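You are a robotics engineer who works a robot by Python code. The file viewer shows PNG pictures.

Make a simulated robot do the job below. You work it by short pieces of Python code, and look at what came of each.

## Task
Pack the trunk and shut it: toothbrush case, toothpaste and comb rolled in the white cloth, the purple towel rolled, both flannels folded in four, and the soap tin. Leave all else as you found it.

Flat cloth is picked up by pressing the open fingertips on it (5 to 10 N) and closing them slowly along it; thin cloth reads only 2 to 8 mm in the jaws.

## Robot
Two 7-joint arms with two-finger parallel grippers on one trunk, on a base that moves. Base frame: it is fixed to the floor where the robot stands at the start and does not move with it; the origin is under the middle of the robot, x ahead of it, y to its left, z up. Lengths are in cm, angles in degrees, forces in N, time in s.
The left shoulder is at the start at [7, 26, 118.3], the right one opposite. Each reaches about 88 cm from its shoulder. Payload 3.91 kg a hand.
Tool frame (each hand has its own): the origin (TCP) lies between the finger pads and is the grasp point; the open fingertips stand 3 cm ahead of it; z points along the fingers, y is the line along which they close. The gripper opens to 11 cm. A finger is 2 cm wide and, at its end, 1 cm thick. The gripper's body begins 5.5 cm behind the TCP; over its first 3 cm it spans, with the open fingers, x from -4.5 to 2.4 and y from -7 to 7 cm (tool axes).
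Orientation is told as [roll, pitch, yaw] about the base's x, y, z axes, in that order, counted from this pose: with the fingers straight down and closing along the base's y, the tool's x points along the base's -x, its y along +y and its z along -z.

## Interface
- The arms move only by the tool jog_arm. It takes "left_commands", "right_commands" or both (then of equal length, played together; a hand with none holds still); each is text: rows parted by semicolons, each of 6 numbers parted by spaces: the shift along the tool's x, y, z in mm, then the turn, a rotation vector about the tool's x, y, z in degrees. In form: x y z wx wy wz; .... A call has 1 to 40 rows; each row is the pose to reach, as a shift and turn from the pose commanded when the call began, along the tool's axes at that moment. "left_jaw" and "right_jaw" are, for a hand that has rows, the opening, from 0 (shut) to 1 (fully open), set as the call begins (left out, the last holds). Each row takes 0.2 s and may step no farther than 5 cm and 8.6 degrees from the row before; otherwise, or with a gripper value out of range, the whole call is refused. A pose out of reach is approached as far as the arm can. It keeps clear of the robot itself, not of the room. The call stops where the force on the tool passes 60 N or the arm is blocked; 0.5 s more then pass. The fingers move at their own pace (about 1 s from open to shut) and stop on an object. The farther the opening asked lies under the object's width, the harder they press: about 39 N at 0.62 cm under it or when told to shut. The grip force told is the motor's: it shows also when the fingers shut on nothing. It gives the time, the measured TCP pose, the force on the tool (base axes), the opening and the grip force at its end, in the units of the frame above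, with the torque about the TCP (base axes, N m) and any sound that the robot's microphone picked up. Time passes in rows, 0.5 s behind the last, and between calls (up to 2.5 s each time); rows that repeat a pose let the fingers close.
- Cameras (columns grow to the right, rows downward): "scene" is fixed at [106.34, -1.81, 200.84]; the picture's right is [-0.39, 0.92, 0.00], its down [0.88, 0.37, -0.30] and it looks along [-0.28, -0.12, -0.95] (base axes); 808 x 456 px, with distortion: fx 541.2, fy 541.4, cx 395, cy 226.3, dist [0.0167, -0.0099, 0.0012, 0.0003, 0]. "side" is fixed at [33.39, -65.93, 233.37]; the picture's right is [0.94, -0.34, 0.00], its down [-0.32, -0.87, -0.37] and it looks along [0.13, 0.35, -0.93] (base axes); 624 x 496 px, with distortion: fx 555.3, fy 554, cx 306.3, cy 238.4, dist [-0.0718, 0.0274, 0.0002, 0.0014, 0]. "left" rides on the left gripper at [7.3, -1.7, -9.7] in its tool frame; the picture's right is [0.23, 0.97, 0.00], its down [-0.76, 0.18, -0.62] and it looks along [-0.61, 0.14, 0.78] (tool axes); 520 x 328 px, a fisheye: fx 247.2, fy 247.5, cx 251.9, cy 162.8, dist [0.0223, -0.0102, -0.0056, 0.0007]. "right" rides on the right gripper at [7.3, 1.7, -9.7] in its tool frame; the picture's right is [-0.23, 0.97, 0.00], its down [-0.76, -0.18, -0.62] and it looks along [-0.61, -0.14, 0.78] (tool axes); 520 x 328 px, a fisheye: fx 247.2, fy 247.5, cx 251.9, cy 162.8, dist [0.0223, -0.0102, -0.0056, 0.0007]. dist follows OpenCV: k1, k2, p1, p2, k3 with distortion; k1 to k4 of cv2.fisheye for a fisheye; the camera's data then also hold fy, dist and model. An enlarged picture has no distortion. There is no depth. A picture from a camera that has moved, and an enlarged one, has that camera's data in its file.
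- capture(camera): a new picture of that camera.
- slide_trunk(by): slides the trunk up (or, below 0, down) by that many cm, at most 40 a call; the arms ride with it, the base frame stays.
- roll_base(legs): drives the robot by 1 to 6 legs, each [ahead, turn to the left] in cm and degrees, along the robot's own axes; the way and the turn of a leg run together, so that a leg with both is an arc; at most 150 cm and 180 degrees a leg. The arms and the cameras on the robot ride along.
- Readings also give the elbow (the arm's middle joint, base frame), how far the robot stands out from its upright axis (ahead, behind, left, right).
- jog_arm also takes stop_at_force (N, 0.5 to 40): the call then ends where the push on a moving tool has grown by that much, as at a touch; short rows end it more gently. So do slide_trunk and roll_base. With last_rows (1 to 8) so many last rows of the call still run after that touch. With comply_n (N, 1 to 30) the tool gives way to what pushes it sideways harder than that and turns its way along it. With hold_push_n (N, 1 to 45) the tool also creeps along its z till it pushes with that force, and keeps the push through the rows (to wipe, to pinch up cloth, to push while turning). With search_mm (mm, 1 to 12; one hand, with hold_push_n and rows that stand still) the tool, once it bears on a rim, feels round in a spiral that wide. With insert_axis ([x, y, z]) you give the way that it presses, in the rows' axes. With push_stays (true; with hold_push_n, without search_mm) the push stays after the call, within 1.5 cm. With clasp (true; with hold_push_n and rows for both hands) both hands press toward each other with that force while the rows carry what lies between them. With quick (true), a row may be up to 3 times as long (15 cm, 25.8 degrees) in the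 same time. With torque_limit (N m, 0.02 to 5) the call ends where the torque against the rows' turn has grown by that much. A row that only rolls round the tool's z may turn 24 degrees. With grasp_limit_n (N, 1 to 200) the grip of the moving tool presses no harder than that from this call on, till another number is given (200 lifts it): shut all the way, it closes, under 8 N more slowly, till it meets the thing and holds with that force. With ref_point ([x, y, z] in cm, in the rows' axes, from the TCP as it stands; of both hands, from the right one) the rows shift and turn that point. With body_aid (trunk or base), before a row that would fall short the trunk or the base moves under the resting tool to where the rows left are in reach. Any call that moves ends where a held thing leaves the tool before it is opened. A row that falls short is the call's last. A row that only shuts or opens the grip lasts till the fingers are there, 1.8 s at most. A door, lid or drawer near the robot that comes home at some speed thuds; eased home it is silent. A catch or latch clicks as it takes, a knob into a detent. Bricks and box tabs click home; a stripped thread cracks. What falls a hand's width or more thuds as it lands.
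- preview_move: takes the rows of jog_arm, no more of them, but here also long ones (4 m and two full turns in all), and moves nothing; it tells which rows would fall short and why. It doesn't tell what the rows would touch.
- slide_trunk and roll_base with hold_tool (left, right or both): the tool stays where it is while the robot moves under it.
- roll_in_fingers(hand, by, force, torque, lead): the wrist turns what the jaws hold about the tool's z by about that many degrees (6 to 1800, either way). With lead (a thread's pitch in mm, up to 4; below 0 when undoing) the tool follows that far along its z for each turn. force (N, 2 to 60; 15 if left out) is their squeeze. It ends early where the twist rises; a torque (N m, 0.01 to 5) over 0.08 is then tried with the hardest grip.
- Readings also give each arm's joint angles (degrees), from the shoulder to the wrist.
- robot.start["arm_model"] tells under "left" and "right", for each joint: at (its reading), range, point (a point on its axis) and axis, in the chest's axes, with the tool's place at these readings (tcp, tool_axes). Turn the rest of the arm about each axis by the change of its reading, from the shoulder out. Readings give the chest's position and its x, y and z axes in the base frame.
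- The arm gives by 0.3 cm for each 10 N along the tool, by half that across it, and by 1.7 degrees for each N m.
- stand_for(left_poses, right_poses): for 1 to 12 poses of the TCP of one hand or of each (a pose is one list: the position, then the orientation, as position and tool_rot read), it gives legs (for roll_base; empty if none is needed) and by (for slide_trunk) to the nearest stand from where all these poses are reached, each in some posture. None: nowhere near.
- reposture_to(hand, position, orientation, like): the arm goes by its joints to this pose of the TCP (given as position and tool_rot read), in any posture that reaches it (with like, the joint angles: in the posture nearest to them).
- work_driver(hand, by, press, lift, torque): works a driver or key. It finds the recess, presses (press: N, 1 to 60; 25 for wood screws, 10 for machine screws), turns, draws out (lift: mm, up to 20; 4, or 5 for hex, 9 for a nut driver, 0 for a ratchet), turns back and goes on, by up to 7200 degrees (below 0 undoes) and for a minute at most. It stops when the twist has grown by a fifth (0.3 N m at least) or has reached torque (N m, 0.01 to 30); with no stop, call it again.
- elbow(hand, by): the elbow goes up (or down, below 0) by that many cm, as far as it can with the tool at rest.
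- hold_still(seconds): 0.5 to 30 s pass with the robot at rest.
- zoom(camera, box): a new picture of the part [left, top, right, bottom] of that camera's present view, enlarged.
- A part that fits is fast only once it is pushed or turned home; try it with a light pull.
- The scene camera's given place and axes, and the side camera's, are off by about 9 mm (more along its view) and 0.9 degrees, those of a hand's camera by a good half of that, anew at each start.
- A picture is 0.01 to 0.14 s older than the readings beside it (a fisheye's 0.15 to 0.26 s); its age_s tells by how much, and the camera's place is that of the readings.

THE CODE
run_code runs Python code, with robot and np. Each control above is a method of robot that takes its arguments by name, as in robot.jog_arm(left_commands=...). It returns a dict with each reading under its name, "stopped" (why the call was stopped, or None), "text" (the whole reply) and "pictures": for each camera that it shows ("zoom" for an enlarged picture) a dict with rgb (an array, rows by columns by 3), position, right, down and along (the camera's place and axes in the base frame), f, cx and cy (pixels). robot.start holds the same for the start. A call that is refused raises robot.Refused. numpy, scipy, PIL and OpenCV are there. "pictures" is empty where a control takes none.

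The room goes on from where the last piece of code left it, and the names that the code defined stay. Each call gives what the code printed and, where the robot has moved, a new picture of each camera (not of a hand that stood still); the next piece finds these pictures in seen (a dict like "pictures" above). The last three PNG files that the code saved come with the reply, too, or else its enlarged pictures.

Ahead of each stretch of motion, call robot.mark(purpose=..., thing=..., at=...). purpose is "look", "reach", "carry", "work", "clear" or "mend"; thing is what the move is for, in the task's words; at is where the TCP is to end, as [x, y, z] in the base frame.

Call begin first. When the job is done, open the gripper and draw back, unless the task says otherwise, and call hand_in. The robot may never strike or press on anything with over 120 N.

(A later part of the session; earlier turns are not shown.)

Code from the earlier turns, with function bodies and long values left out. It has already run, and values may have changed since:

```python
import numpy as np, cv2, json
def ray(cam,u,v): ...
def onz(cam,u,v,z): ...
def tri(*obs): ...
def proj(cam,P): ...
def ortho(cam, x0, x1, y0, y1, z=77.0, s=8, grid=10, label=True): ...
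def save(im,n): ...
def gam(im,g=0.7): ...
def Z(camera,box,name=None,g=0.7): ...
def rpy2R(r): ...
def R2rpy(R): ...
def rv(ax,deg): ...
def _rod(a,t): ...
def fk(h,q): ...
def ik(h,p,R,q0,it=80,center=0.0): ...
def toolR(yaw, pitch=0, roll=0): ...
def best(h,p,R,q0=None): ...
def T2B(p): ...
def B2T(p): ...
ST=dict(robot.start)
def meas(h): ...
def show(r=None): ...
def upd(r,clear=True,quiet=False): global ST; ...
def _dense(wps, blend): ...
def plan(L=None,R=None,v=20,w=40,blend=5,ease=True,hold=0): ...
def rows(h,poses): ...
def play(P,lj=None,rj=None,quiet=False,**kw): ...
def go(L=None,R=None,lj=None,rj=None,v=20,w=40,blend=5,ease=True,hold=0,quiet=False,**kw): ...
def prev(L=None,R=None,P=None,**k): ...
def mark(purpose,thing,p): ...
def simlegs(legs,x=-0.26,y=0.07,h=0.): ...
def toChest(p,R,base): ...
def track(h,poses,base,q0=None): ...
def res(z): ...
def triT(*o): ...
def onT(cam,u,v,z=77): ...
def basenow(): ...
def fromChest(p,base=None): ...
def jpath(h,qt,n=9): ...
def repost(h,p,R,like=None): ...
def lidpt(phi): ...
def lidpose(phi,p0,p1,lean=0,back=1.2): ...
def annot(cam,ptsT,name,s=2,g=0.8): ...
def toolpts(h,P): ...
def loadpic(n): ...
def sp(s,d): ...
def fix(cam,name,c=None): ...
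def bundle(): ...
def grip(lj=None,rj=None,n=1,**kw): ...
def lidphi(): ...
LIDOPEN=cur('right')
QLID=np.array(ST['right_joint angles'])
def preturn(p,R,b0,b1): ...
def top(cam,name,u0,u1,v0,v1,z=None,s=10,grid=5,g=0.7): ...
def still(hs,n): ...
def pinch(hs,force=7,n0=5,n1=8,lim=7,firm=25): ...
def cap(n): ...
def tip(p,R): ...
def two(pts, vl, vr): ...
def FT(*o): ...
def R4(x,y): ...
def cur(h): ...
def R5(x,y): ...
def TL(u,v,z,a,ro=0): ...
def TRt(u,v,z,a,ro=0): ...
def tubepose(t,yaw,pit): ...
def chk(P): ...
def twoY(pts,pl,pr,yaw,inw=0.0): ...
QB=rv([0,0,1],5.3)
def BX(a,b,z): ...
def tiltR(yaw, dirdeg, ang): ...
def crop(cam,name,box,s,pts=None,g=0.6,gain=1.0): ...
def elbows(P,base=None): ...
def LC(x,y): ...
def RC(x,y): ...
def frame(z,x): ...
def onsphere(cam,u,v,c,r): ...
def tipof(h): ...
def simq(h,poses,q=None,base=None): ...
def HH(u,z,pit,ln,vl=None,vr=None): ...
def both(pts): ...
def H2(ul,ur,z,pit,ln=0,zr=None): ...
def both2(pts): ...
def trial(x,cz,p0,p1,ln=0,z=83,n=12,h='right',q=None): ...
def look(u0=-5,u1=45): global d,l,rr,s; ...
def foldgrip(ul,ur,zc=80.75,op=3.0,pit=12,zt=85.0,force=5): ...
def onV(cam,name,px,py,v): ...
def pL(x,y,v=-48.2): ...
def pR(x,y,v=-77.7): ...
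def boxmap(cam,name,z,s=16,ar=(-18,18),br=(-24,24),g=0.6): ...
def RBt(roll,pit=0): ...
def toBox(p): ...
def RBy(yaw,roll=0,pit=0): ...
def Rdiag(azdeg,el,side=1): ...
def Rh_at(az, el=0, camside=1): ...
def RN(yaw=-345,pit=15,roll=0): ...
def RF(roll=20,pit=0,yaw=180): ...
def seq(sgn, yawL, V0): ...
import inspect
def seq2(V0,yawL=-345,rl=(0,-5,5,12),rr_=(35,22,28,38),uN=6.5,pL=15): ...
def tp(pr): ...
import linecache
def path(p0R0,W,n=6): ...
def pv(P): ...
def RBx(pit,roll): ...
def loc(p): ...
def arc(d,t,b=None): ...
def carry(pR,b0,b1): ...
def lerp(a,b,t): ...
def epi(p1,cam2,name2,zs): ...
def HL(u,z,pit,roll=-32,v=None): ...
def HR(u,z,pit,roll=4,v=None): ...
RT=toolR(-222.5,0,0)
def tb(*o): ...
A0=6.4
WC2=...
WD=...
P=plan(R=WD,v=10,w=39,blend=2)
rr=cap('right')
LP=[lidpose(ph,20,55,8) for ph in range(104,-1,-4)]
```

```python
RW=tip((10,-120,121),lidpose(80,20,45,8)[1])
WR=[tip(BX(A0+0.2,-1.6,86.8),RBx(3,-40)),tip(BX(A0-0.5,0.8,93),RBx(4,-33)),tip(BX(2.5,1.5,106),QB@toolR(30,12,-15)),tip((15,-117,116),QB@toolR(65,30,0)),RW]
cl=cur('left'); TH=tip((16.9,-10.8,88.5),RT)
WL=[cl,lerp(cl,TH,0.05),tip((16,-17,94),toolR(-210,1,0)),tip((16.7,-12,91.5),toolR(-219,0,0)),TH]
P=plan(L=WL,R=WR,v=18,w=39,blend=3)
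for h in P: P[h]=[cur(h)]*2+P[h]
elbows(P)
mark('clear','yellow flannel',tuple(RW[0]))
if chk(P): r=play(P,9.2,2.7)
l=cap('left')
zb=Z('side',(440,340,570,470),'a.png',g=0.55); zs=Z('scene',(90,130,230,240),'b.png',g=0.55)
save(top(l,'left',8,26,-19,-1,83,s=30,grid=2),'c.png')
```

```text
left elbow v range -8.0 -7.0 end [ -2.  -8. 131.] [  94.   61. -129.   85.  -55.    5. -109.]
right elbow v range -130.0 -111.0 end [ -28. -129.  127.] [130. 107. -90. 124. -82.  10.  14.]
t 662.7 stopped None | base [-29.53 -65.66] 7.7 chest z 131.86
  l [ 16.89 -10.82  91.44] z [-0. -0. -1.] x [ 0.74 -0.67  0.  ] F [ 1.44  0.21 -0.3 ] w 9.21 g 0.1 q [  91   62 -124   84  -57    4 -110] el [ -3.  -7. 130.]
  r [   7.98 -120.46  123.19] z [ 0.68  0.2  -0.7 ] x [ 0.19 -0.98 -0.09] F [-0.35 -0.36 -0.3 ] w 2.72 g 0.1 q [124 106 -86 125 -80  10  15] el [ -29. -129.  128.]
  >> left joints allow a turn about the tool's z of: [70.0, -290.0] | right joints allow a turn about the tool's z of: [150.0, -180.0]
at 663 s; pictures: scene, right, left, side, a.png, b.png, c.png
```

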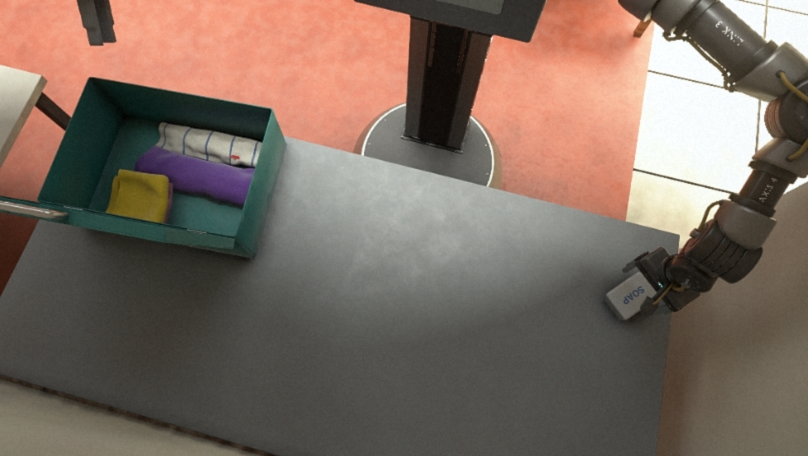

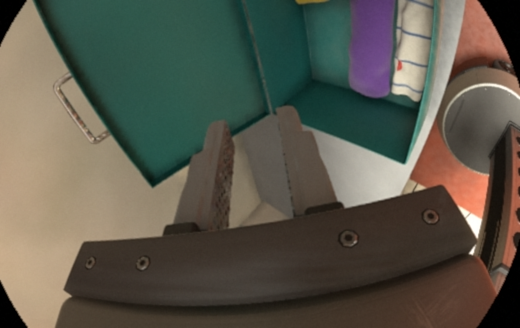

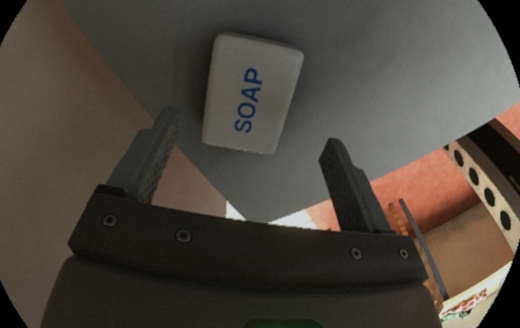

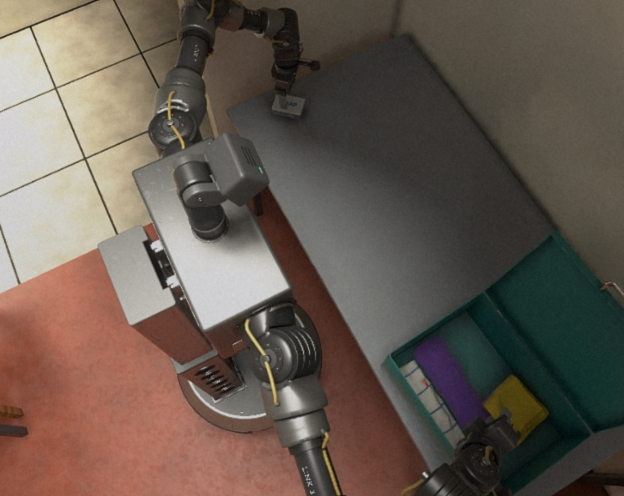

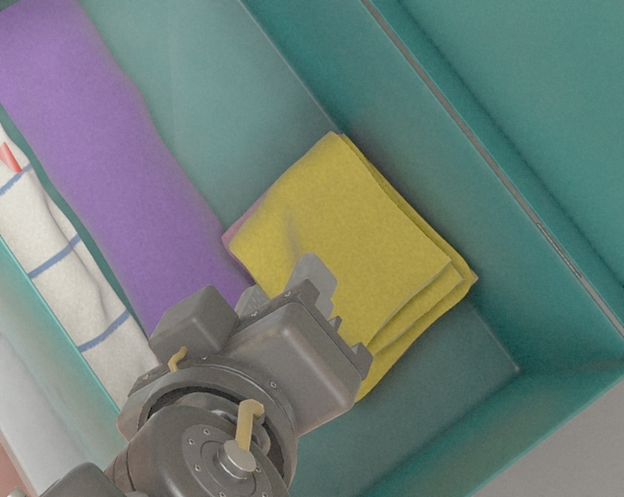

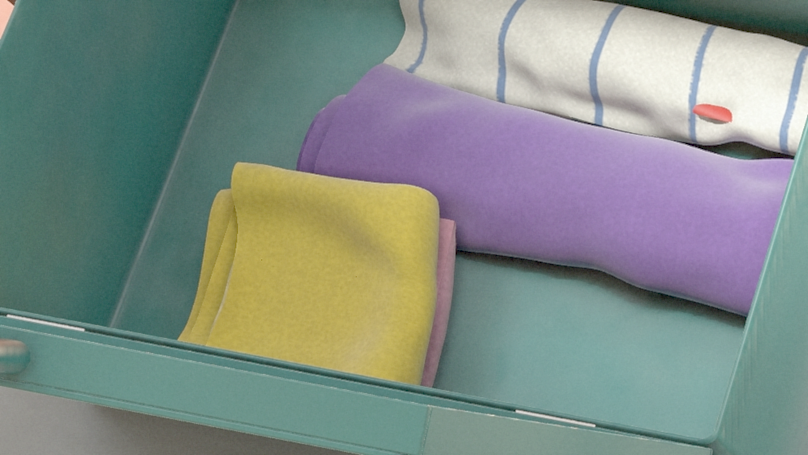

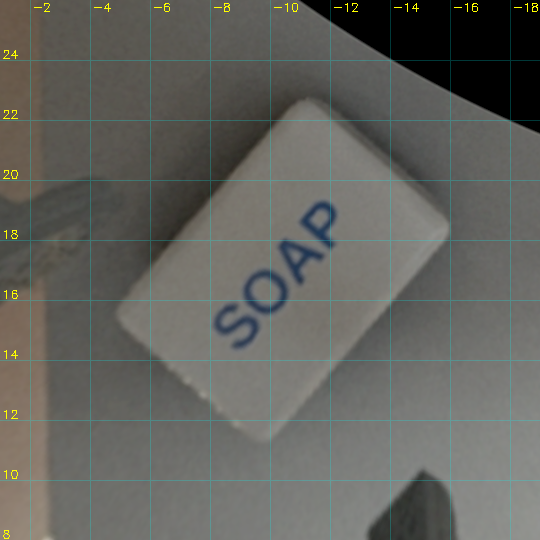

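```python
TG=tip((17.05,-10.4,80.5),RT)
mark('reach','soap tin',tuple(TG[0]))
r=go(L=[tip((17.05,-10.4,85),RT),TG],v=10,blend=1,quiet=True); print(ST['left_force'])
r=grip(0,None,n=3,grasp_limit_n=15)
l=cap('left'); save(np.array(crop(l,'left',(60,0,460,260),2.5)),'b.png')
b1=arc(14,-45); print(b1)
PRE1=tip(BX(6,13,105),QB@toolR(0,4,-5))
PRE0=carry(PRE1,b1,basenow()); print(PRE0[0])
```

```text
[1.2, -0.3, 0.3]
t 666.5 stopped None | base [-29.53 -65.66] 7.7 chest z 131.85
  l [ 17.09 -10.44  83.5 ] z [ 0.  0. -1.] x [ 0.74 -0.67  0.  ] F [ 1.41  0.02 -0.1 ] w 6.88 g 14.8 q [  79   57 -124   74  -47    5 -112] el [ -1.  -9. 126.]
  r [   8.   -120.45  123.17] z [ 0.68  0.2  -0.7 ] x [ 0.19 -0.98 -0.1 ] F [-0.26 -0.47 -0.5 ] w 2.72 g 0.0 q [124 106 -86 125 -80  10  15] el [ -29. -129.  128.]
  >> left joints allow a turn about the tool's z of: [70.0, -300.0]
(np.float64(-16.886810930747323), np.float64(-70.88730950618807), -44.8, np.float64(131.84999999999997))
[ 21.34 -59.18 107.98]
at 667 s; pictures: scene, left, side, b.png
```

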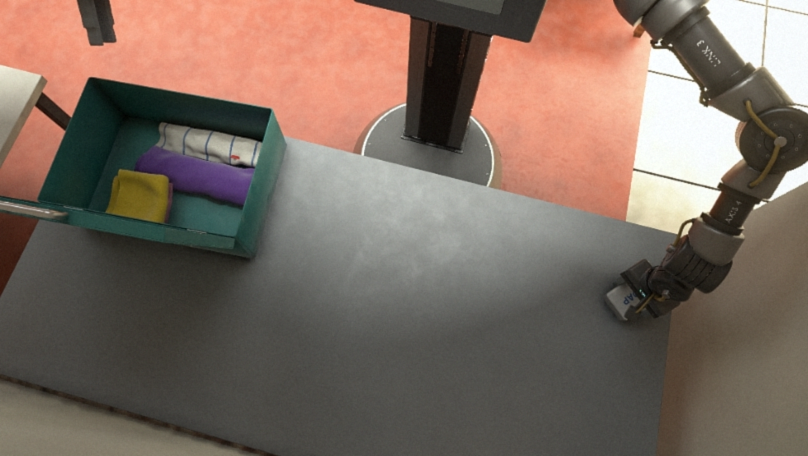

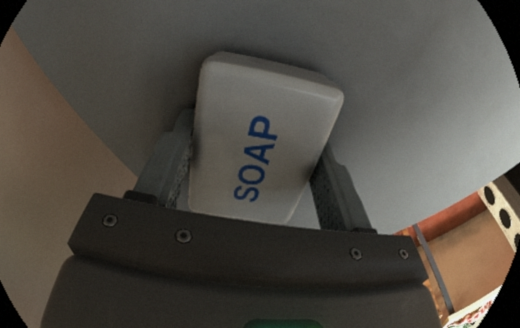

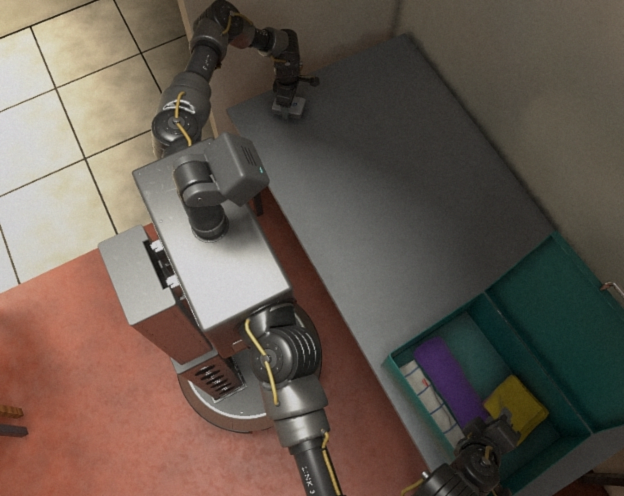

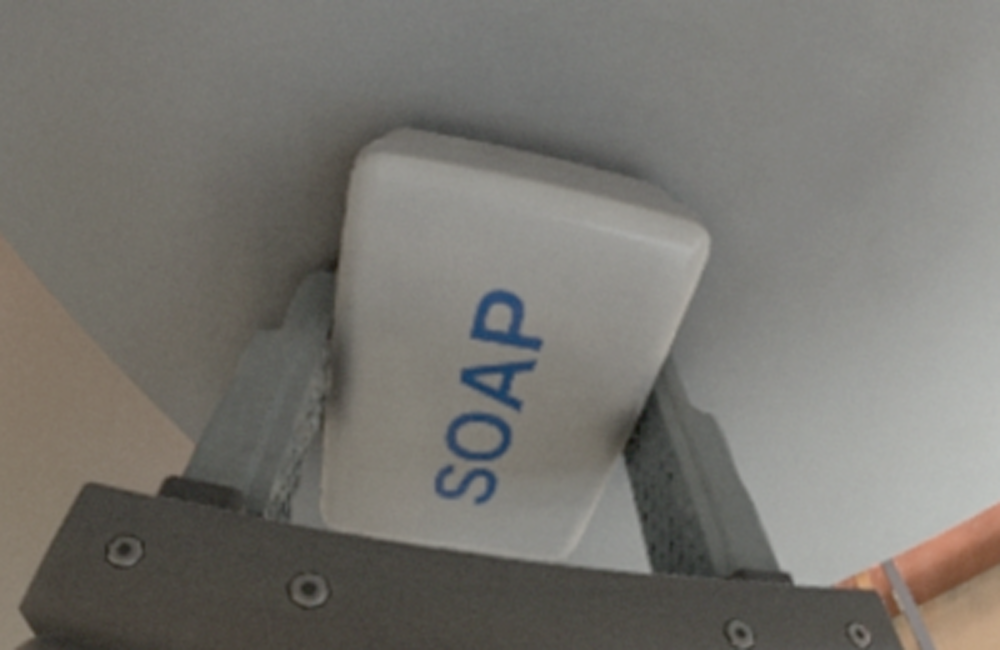

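```python
PRE1=tip(BX(4.5,12,105),QB@toolR(0,3,-3)); PRE0=carry(PRE1,b1,basenow())
WL=[tip((17.2,-11.5,86),toolR(-224,0,0)),tip((18.5,-30,99),toolR(-258,0,0)),PRE0]
P=plan(L=WL,v=20,w=39,blend=6); elbows(P)
q=np.array(ST['right_joint angles'],float)
for t in np.linspace(0,1,10)[1:]:
    q,m,e,E=simq('right',[cur('right')],q=q,base=arc(14*t,-45*t)); print(q,m,e,E)
ql=simq('left',P['left'])[0]
TP=tip(BX(8.2,8.5,81.2),QB@toolR(0,0,0))
print(simq('left',path(PRE1,[tip(BX(8,9,95),QB@toolR(0,0,0)),TP]),q=ql,base=b1))
mark('carry','soap tin',tuple(TP[0]))
if chk(P):
    r=play(P)
    if ST['left_grip_width']>6:
        r=robot.roll_base(legs=[[14,-45]],hold_tool='right'); upd(r)
s=cap('scene'); sd=cap('side'); l=cap('left')
```

```text
left elbow v range -39.0 -8.0 end [ 14. -39. 142.] [ 107.    5. -110.   98.  -70.   10. -127.]
[124. 101. -90. 125. -75.   9.  16.] 9 0.0 [ -30. -130.  129.]
[123.  96. -94. 126. -69.   9.  18.] 15 0.0 [ -31. -130.  131.]
[121.  90. -97. 126. -64.   8.  19.] 18 0.0 [ -32. -131.  133.]
[120.  84. -99. 125. -60.   8.  20.] 19 0.0 [ -32. -131.  135.]
[ 118.   78. -100.  125.  -55.    7.   21.] 19 0.0 [ -33. -131.  137.]
[ 116.   71. -100.  124.  -52.    7.   22.] 20 0.0 [ -33. -131.  138.]
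[ 114.   65. -100.  123.  -49.    7.   22.] 21 0.0 [ -33. -131.  139.]
[ 113.   59. -100.  122.  -47.    7.   23.] 22 0.0 [ -33. -131.  140.]
[112.  53. -99. 121. -45.   7.  23.] 23 0.0 [ -33. -131.  141.]
(array([  80.,   -4., -126.,   60.,  -54.,    9., -150.]), 15, np.float64(0.0), array([ 29., -87., 124.]))
t 670.5 stopped None | base [-29.53 -65.66] 7.7 chest z 131.86
  l [ 21.12 -60.95 108.18] z [ 0.08  0.01 -1.  ] x [-0.64 -0.77 -0.05] F [ 1.13  0.15 -1.4 ] w 6.88 g 14.7 q [ 107    5 -110   99  -70   10 -127] el [ 14. -39. 142.]
  r [   8.02 -120.46  123.16] z [ 0.68  0.2  -0.7 ] x [ 0.19 -0.98 -0.1 ] F [ 0.44 -0.46 -0.6 ] w 2.72 g 0.1 q [124 106 -86 125 -80  10  15] el [ -29. -129.  128.]
  >> left joints allow a turn about the tool's z of: [50.0, -300.0]
t 677.5 stopped None | base [-16.88 -70.88] -37.7 chest z 131.83
  l [  22.21 -103.56  108.16] z [ 0.06 -0.04 -1.  ] x [-0.99 -0.09 -0.05] F [ 0.66 -1.1  -1.2 ] w 6.88 g 15.0 q [ 107    5 -110   99  -70   10 -127] el [ 33. -83. 142.]
  r [   7.88 -120.6   123.2 ] z [ 0.68  0.2  -0.7 ] x [ 0.18 -0.98 -0.1 ] F [ 0.28 -0.94 -0.5 ] w 2.72 g 0.1 q [110  52 -96 120 -47   7  23] el [ -33. -131.  140.]
at 678 s; pictures: scene, left, side
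```

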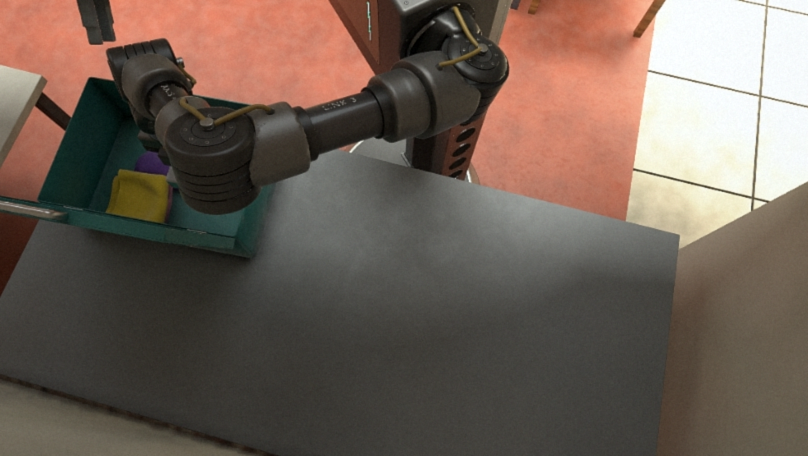

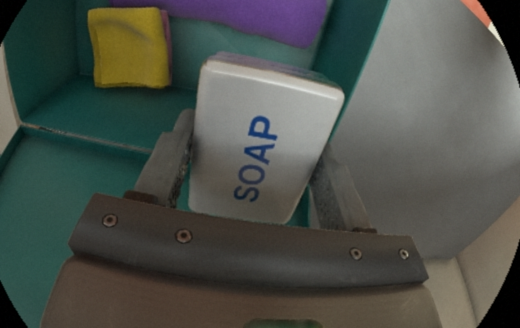

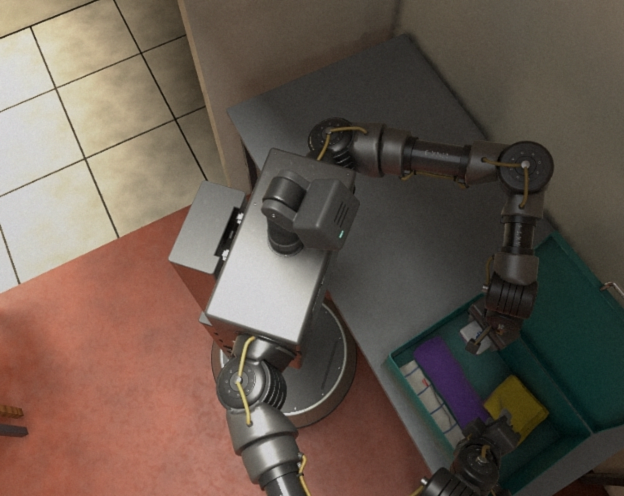

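```python
Rt=QB@toolR(0,2,0)
P=plan(L=[tip(BX(6.8,6.5,98),QB@toolR(0,3,-1)),tip(BX(7.8,5.2,90),Rt),tip(BX(7.9,5.1,83),Rt)],v=14,w=39,blend=3); elbows(P)
if chk(P):
    r=play(P)
    l=cap('left'); save(np.array(crop(l,'left',(0,0,520,260),2)),'b.png')
    if r['stopped'] is None and abs(ST['left_force'][2]+1.3)<2:
        r=go(L=[tip(BX(7.9,5.1,80.5),Rt)],v=3,ease=False,stop_at_force=3)
        print(toBox(tipof('left')))
zb=Z('side',(420,300,560,440),'a.png',g=0.55)
```

```text
left elbow v range -90.0 -84.0 end [ 26. -90. 125.] [  82.  -10. -128.   51.  -56.   13. -151.]
t 680.2 stopped None | base [-16.88 -70.88] -37.7 chest z 131.83
  l [  26.46 -110.12   86.01] z [ 0.03 -0.   -1.  ] x [-1.   -0.09 -0.03] F [ 0.9  -0.82 -1.2 ] w 6.88 g 14.7 q [  82  -10 -128   52  -56   13 -151] el [ 26. -89. 125.]
  r [   7.87 -120.59  123.19] z [ 0.68  0.2  -0.7 ] x [ 0.18 -0.98 -0.1 ] F [-0.47 -0.54  0.  ] w 2.72 g 0.0 q [110  52 -96 121 -47   7  23] el [ -33. -131.  140.]
  >> left joints allow a turn about the tool's z of: [30.0, -360.0]
t 681.9 stopped stopped in row 5 (left hand): the force on the tool changed by as much as was asked; the commanded pose now lies on the row's line, as far along as the tool got | base [-16.88 -70.88] -37.7 chest z 131.82
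  l [  26.45 -110.22   84.03] z [ 0.03  0.01 -1.  ] x [-1.   -0.09 -0.03] F [ 0.86 -1.12 -1.1 ] w 6.88 g 14.2 q [  79  -12 -131   46  -54   15 -152] el [ 25. -90. 123.]
  r [   7.86 -120.63  123.16] z [ 0.68  0.2  -0.7 ] x [ 0.18 -0.98 -0.1 ] F [-0.26 -1.18 -0.6 ] w 2.72 g 0.0 q [110  52 -96 121 -47   7  23] el [ -33. -131.  140.]
  >> left joints allow a turn about the tool's z of: [30.0, -360.0] | stopped in row 5 (left hand): the force on the tool changed by as much as was asked; the commanded pose now lies on the row's line, as far along as the tool got
[ 7.89  5.06 81.03]
at 682 s; pictures: scene, left, side, b.png, a.png
```

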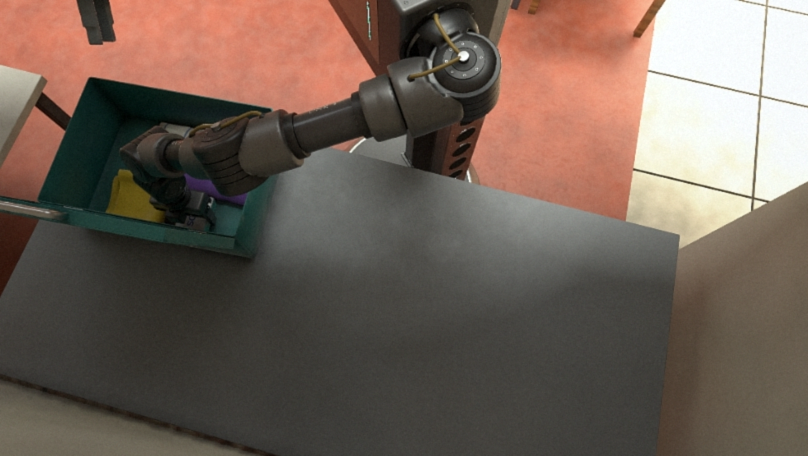

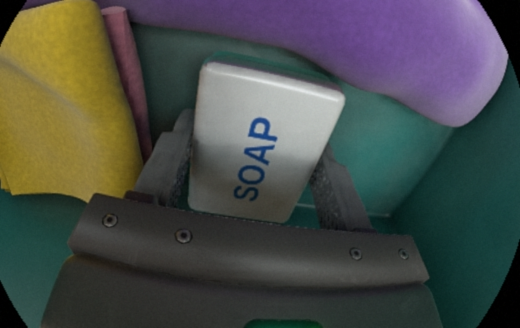

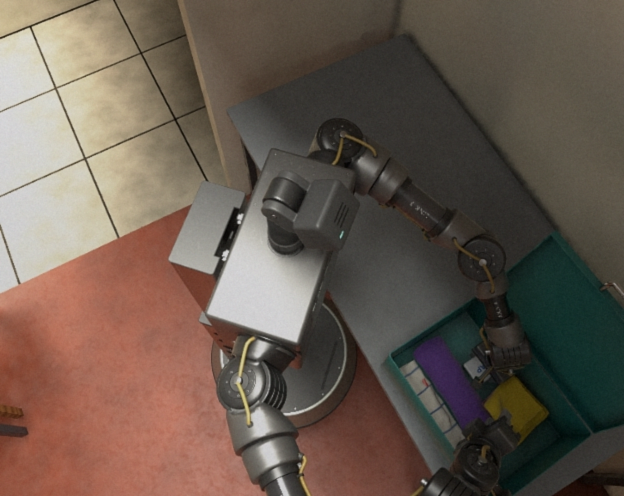

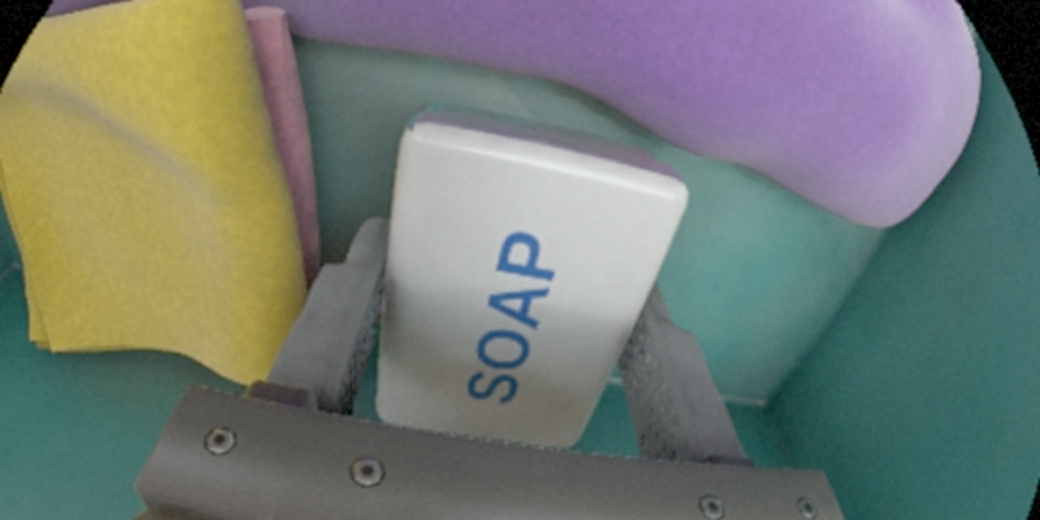

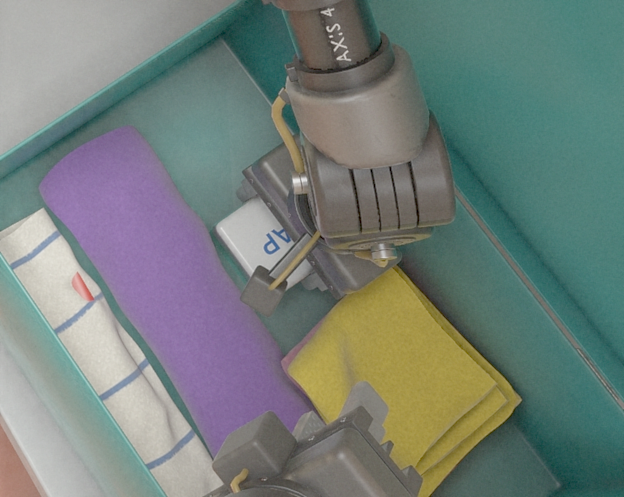

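```python
WL=[tip(BX(7.8,5.2,89),Rt),tip(BX(6,9,102),QB@toolR(3,3,-3)),tip((23,-88,106),toolR(25,3,-3)),tip((24,-66,102),toolR(50,3,0))]
P=plan(L=WL,v=18,w=39,blend=4); P['left']=[cur('left')]*4+P['left']; elbows(P)
mark('clear','soap tin',tuple(WL[-1][0]))
if chk(P): r=play(P,8.5,None)
zb=Z('side',(380,290,570,490),'a.png',g=0.55); zs=Z('scene',(60,90,280,250),'b.png',g=0.55)
rr=cap('right'); save(np.hstack([boxmap(zb,'side',82.5),boxmap(zs,'scene',82.5)]),'c.png')
```

```text
left elbow v range -90.0 -54.0 end [ 43. -54. 141.] [ 117.   52. -138.  141.  -61.    3.  -95.]
23 left hand would fall short: row 18, 19, 20, 21, 22, 23 (row 18: joint 3, 4 at its end (1 is at the shoulder); short by 0.6 cm and 1.0 degrees; the last pose is in reach with the trunk moved by -30.0 cm; with body_aid the robot looks for a place from which the rows are in reach)
at 682 s; pictures: scene, side, a.png, b.png, c.png
```

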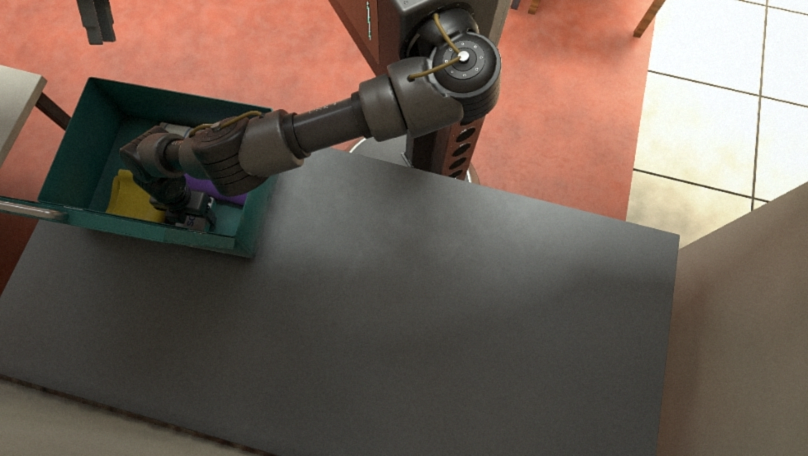

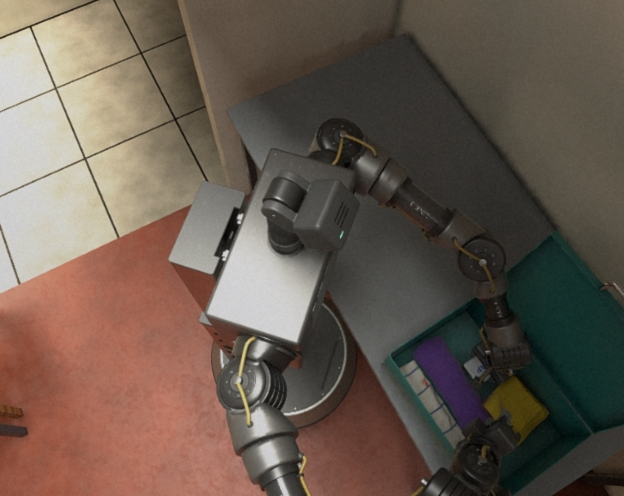

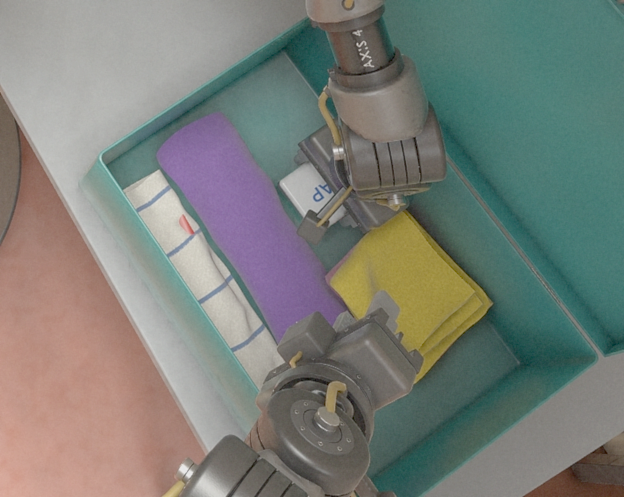

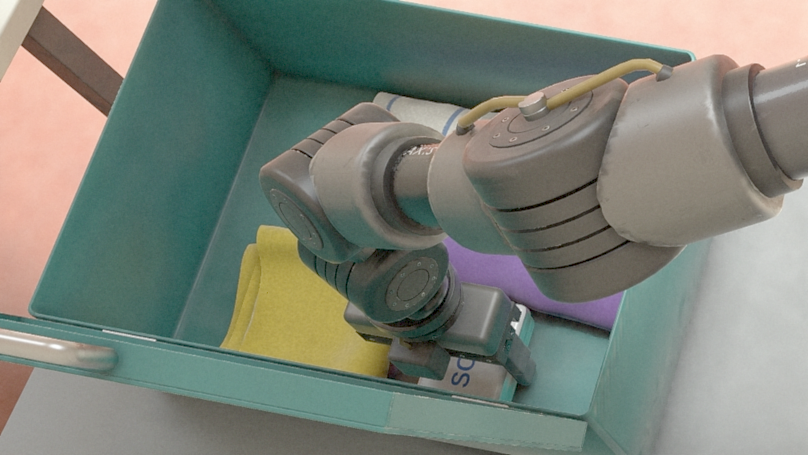

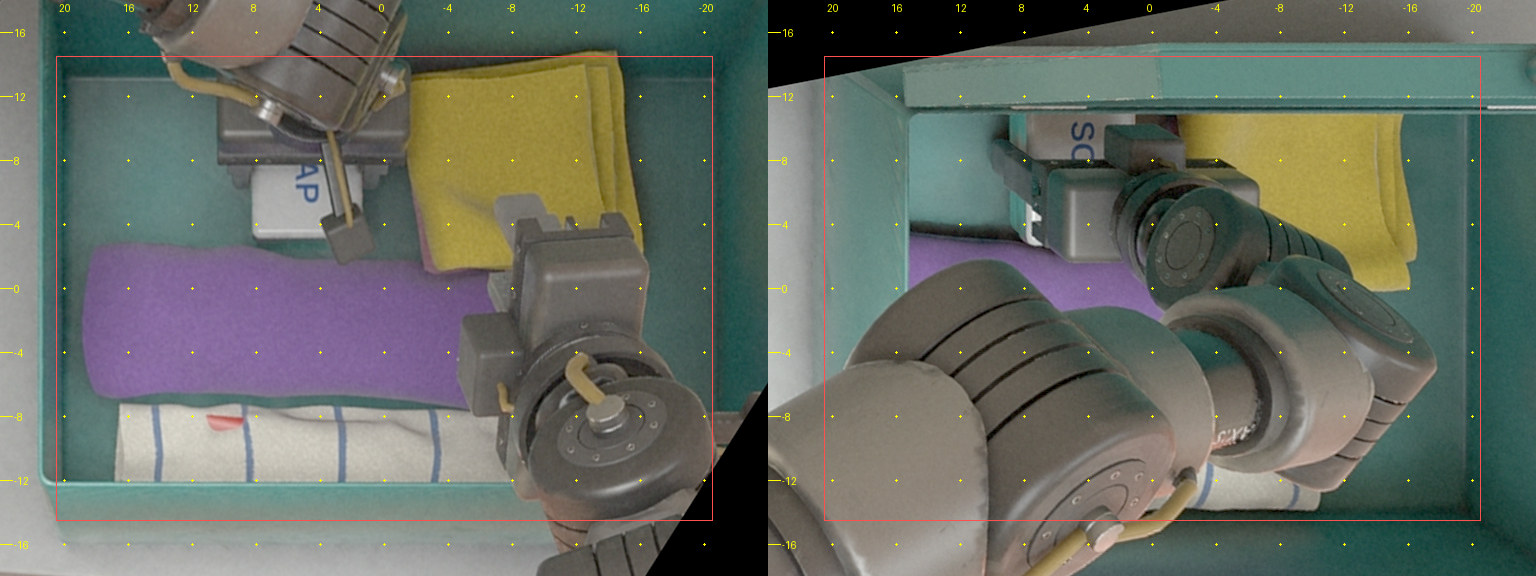

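```python
WL=[tip(BX(7.8,5.2,89),Rt),tip(BX(6,9,102),QB@toolR(3,3,-3)),tip((25,-87,105),toolR(20,3,-3)),tip((35,-71,102),toolR(35,8,0))]
P=plan(L=WL,v=18,w=39,blend=4); P['left']=[cur('left')]*4+P['left']; elbows(P)
mark('clear','soap tin',tuple(WL[-1][0]))
if chk(P): r=play(P,8.5,None)
zb=Z('side',(380,290,570,490),'a.png',g=0.55); zs=Z('scene',(60,90,280,250),'b.png',g=0.55)
rr=cap('right'); save(np.hstack([boxmap(zb,'side',82.5),boxmap(zs,'scene',82.5)]),'c.png')
```

```text
left elbow v range -90.0 -53.0 end [ 44. -53. 138.] [ 109.   56. -119.  142.  -79.  -10. -106.]
t 687.2 stopped None | base [-16.88 -70.88] -37.7 chest z 131.76
  l [ 34.4  -70.97 105.08] z [ 0.15  0.   -0.99] x [-0.81 -0.57 -0.12] F [ 0.74 -1.31  0.4 ] w 8.47 g 0.0 q [ 114   54 -125  143  -75  -10 -105] el [ 43. -53. 140.]
  r [   7.87 -120.58  123.19] z [ 0.68  0.2  -0.7 ] x [ 0.18 -0.98 -0.1 ] F [-0.3  -0.77 -0.4 ] w 2.72 g 0.1 q [110  52 -96 120 -47   7  23] el [ -33. -131.  140.]
  >> left joints allow a turn about the tool's z of: [60.0, -280.0]
at 687 s; pictures: scene, left, side, a.png, b.png, c.png
```

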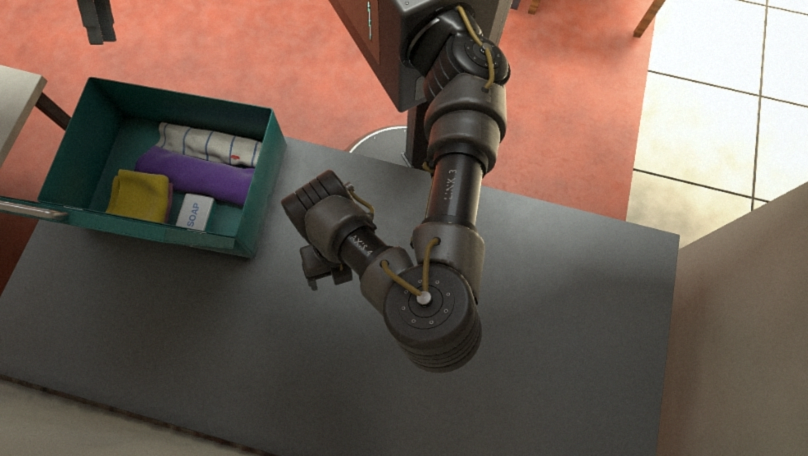

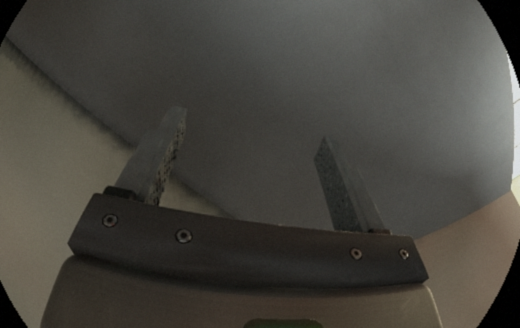

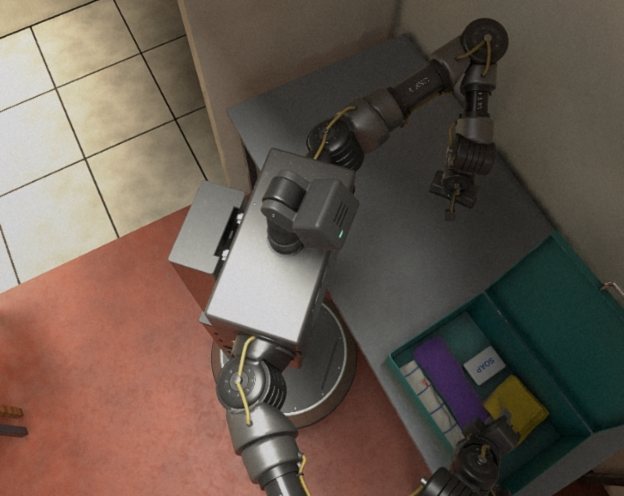

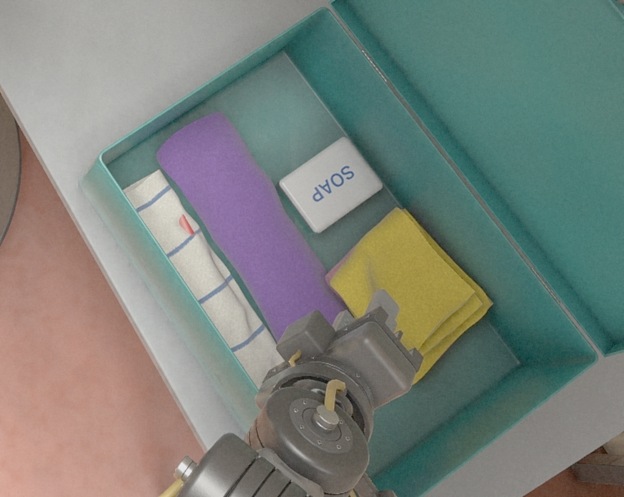

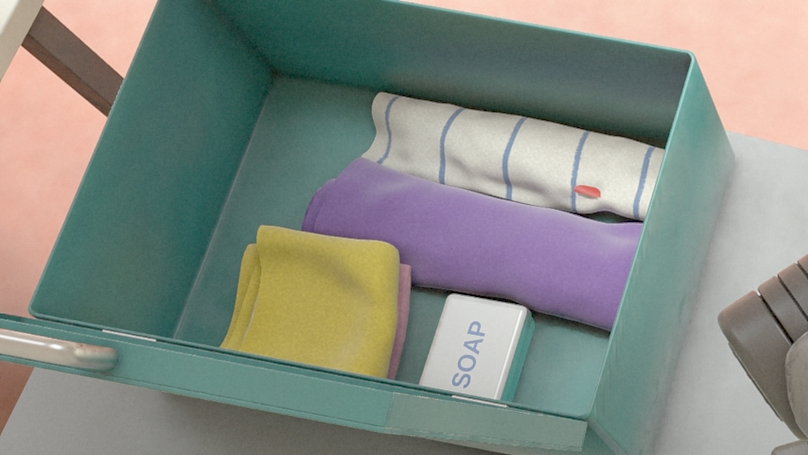

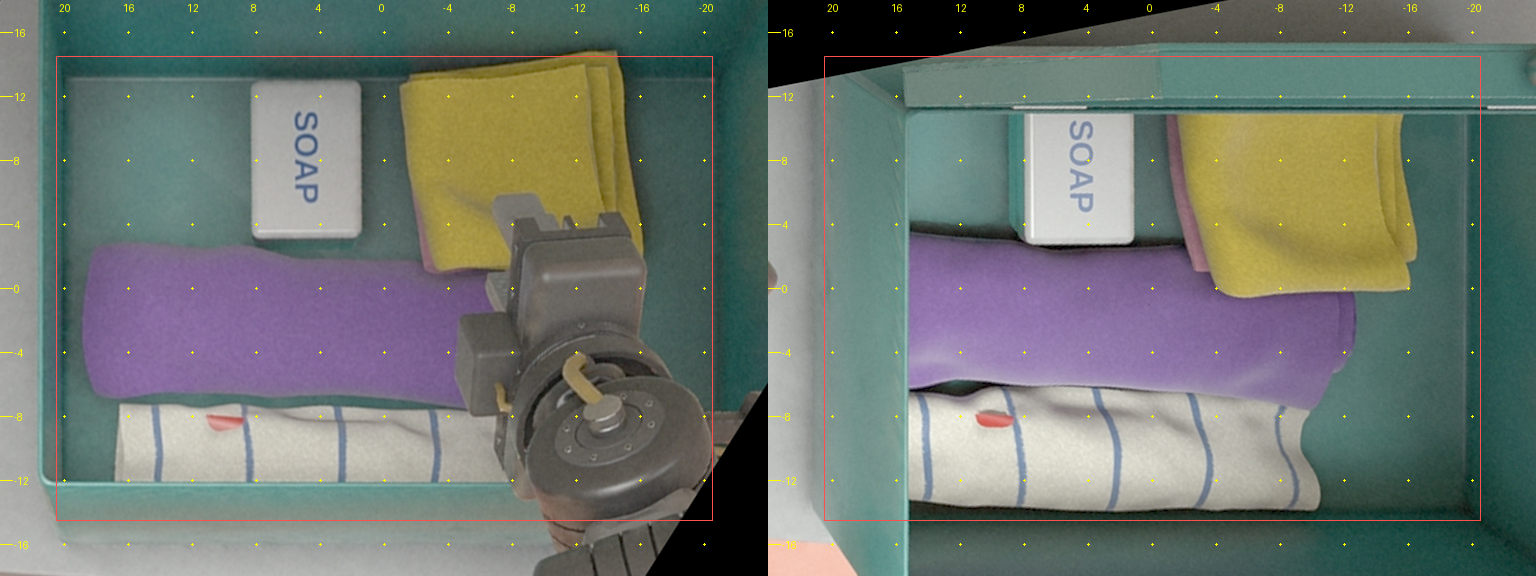

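```python
pO,RO=LIDOPEN
PREL=(pO-RO[:,2]*7,RO)
WR=[(np.array([24,-118.5,133.0]),lerp(cur('right'),PREL,0.7)[1]),PREL]
LPs=[lidpose(ph,20,55,8) for ph in range(100,-1,-5)]
Pall=plan(R=WR+[LIDOPEN]+LPs,v=20,w=39,blend=0.5); print(chk(Pall)); elbows(Pall)
P=plan(R=WR,v=20,w=39,blend=6)
mark('reach','trunk lid handle',tuple(pO))
if chk(P): r=play(P,None,3.2)
rr=cap('right')
bar=[pO+RO[:,2]*1.2+QB@[0,b,0] for b in(-4,0,4)]
print(proj(fix(rr,'right'),T2B(bar)))
im=np.array(crop(rr,'right',(130,0,390,230),4)).copy()
for x,y in proj(fix(rr,'right'),T2B(bar)): cv2.circle(im,(int((x-130+.5)*4),int((y+.5)*4)),5,(255,0,0),2)
save(im,'b.png')
zs=Z('scene',(0,170,110,250),'a.png',g=0.55)
```

```text
True
right elbow v range -132.0 -120.0 end [ -29. -132.  131.] [  91.   47. -110.  120.  -51.   -8.   17.]
t 689.7 stopped None | base [-16.88 -70.88] -37.7 chest z 131.79
  l [ 34.4  -70.99 105.08] z [ 0.15  0.   -0.99] x [-0.81 -0.57 -0.12] F [ 0.75 -1.21  0.1 ] w 8.47 g 0.1 q [ 113   54 -125  143  -75  -10 -105] el [ 43. -54. 140.]
  r [  36.09 -116.01  133.92] z [ 0.8   0.21 -0.57] x [ 0.19 -0.98 -0.08] F [-0.86 -1.2  -0.4 ] w 3.21 g 0.2 q [110  12 -93  70 -41  13  19] el [  -9. -123.  145.]
  >> right joints allow a turn about the tool's z of: [190.0, -230.0]
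[[240.05  46.36]
 [254.35  94.82]
 [265.54 134.23]]
at 690 s; pictures: scene, right, side, b.png, a.png
```

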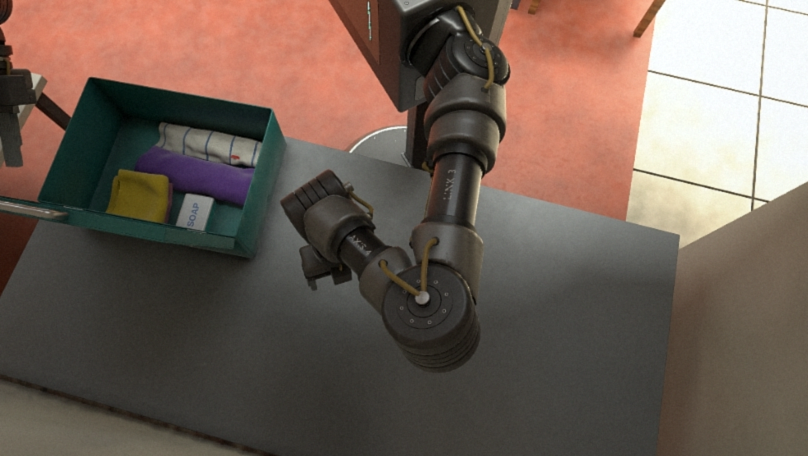

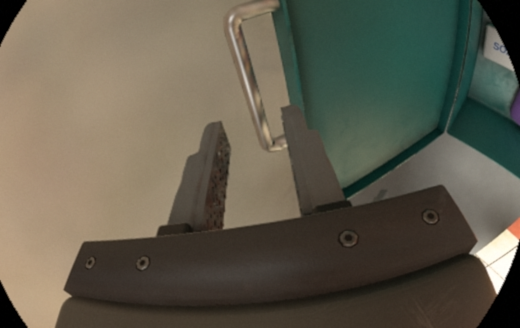

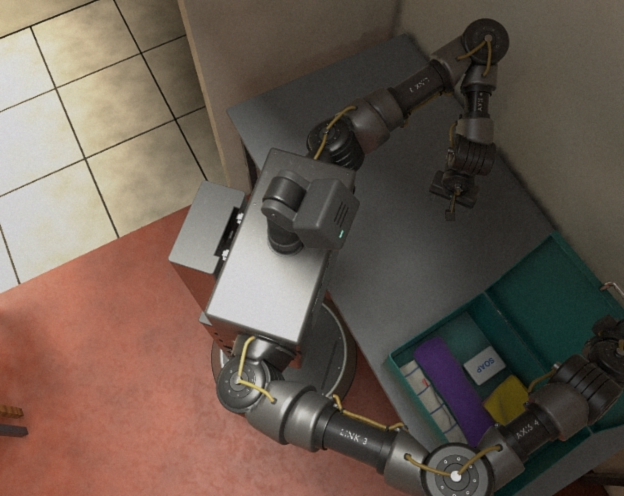

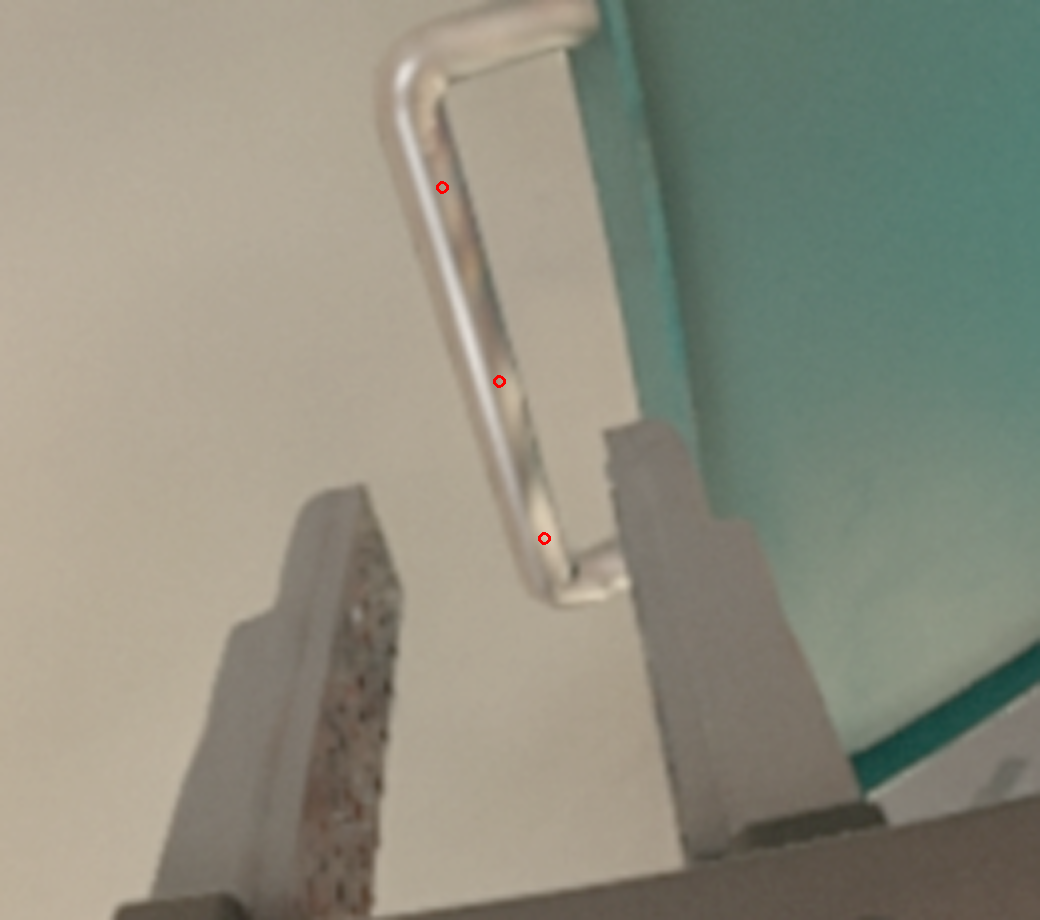

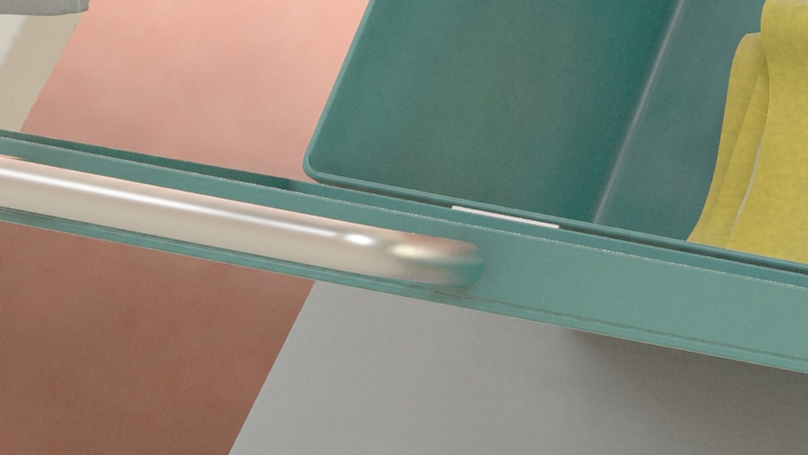

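```python
G=(pO-RO[:,1]*0.2,RO)
r=go(R=[(G[0]-RO[:,2]*3.5,RO),G],rj=2.6,v=7,blend=1,quiet=True); print(ST['right_force'])
mark('work','trunk lid',tuple(lidpose(0,20,55,8)[0]))
r=grip(None,0,n=2,grasp_limit_n=25)
if ST['right_grip_width']>0.6:
    P=plan(R=[lidpose(ph,20,55,8) for ph in list(range(100,9,-5))+[6]],v=14,w=39,blend=1)
    if chk(P): r=play(P)
zs=Z('scene',(20,40,300,270),'a.png',g=0.55)
```

```text
[-0.2, -0.4, -0.2]
t 692.7 stopped None | base [-16.88 -70.88] -37.7 chest z 131.79
  l [ 34.41 -71.03 105.08] z [ 0.15  0.   -0.99] x [-0.81 -0.57 -0.12] F [ 0.71 -1.51 -0.1 ] w 8.47 g 0.1 q [ 113   54 -125  143  -75  -10 -105] el [ 43. -54. 140.]
  r [  41.72 -114.66  129.98] z [ 0.8   0.21 -0.57] x [ 0.2  -0.98 -0.09] F [-2.29 -0.51 -0.1 ] w 1.18 g 24.5 q [106   2 -95  56 -37  15  15] el [  -3. -119.  142.]
  >> right joints allow a turn about the tool's z of: [240.0, -230.0]
t 697.4 stopped None | base [-16.88 -70.88] -37.7 chest z 131.74
  l [ 34.38 -70.94 105.09] z [ 0.15  0.   -0.99] x [-0.81 -0.57 -0.12] F [ 0.71 -1.51  0.3 ] w 8.47 g 0.0 q [ 114   54 -125  143  -75  -10 -105] el [ 43. -54. 140.]
  r [   0.31 -118.35  102.4 ] z [ 0.37  0.18 -0.91] x [ 0.15 -0.98 -0.13] F [-2.29  3.33 -2.4 ] w 1.18 g 24.0 q [  94   49 -109  123  -51   -6   18] el [ -30. -132.  133.]
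  >> right joints allow a turn about the tool's z of: [150.0, -190.0]
at 697 s; pictures: scene, right, side, a.png
```

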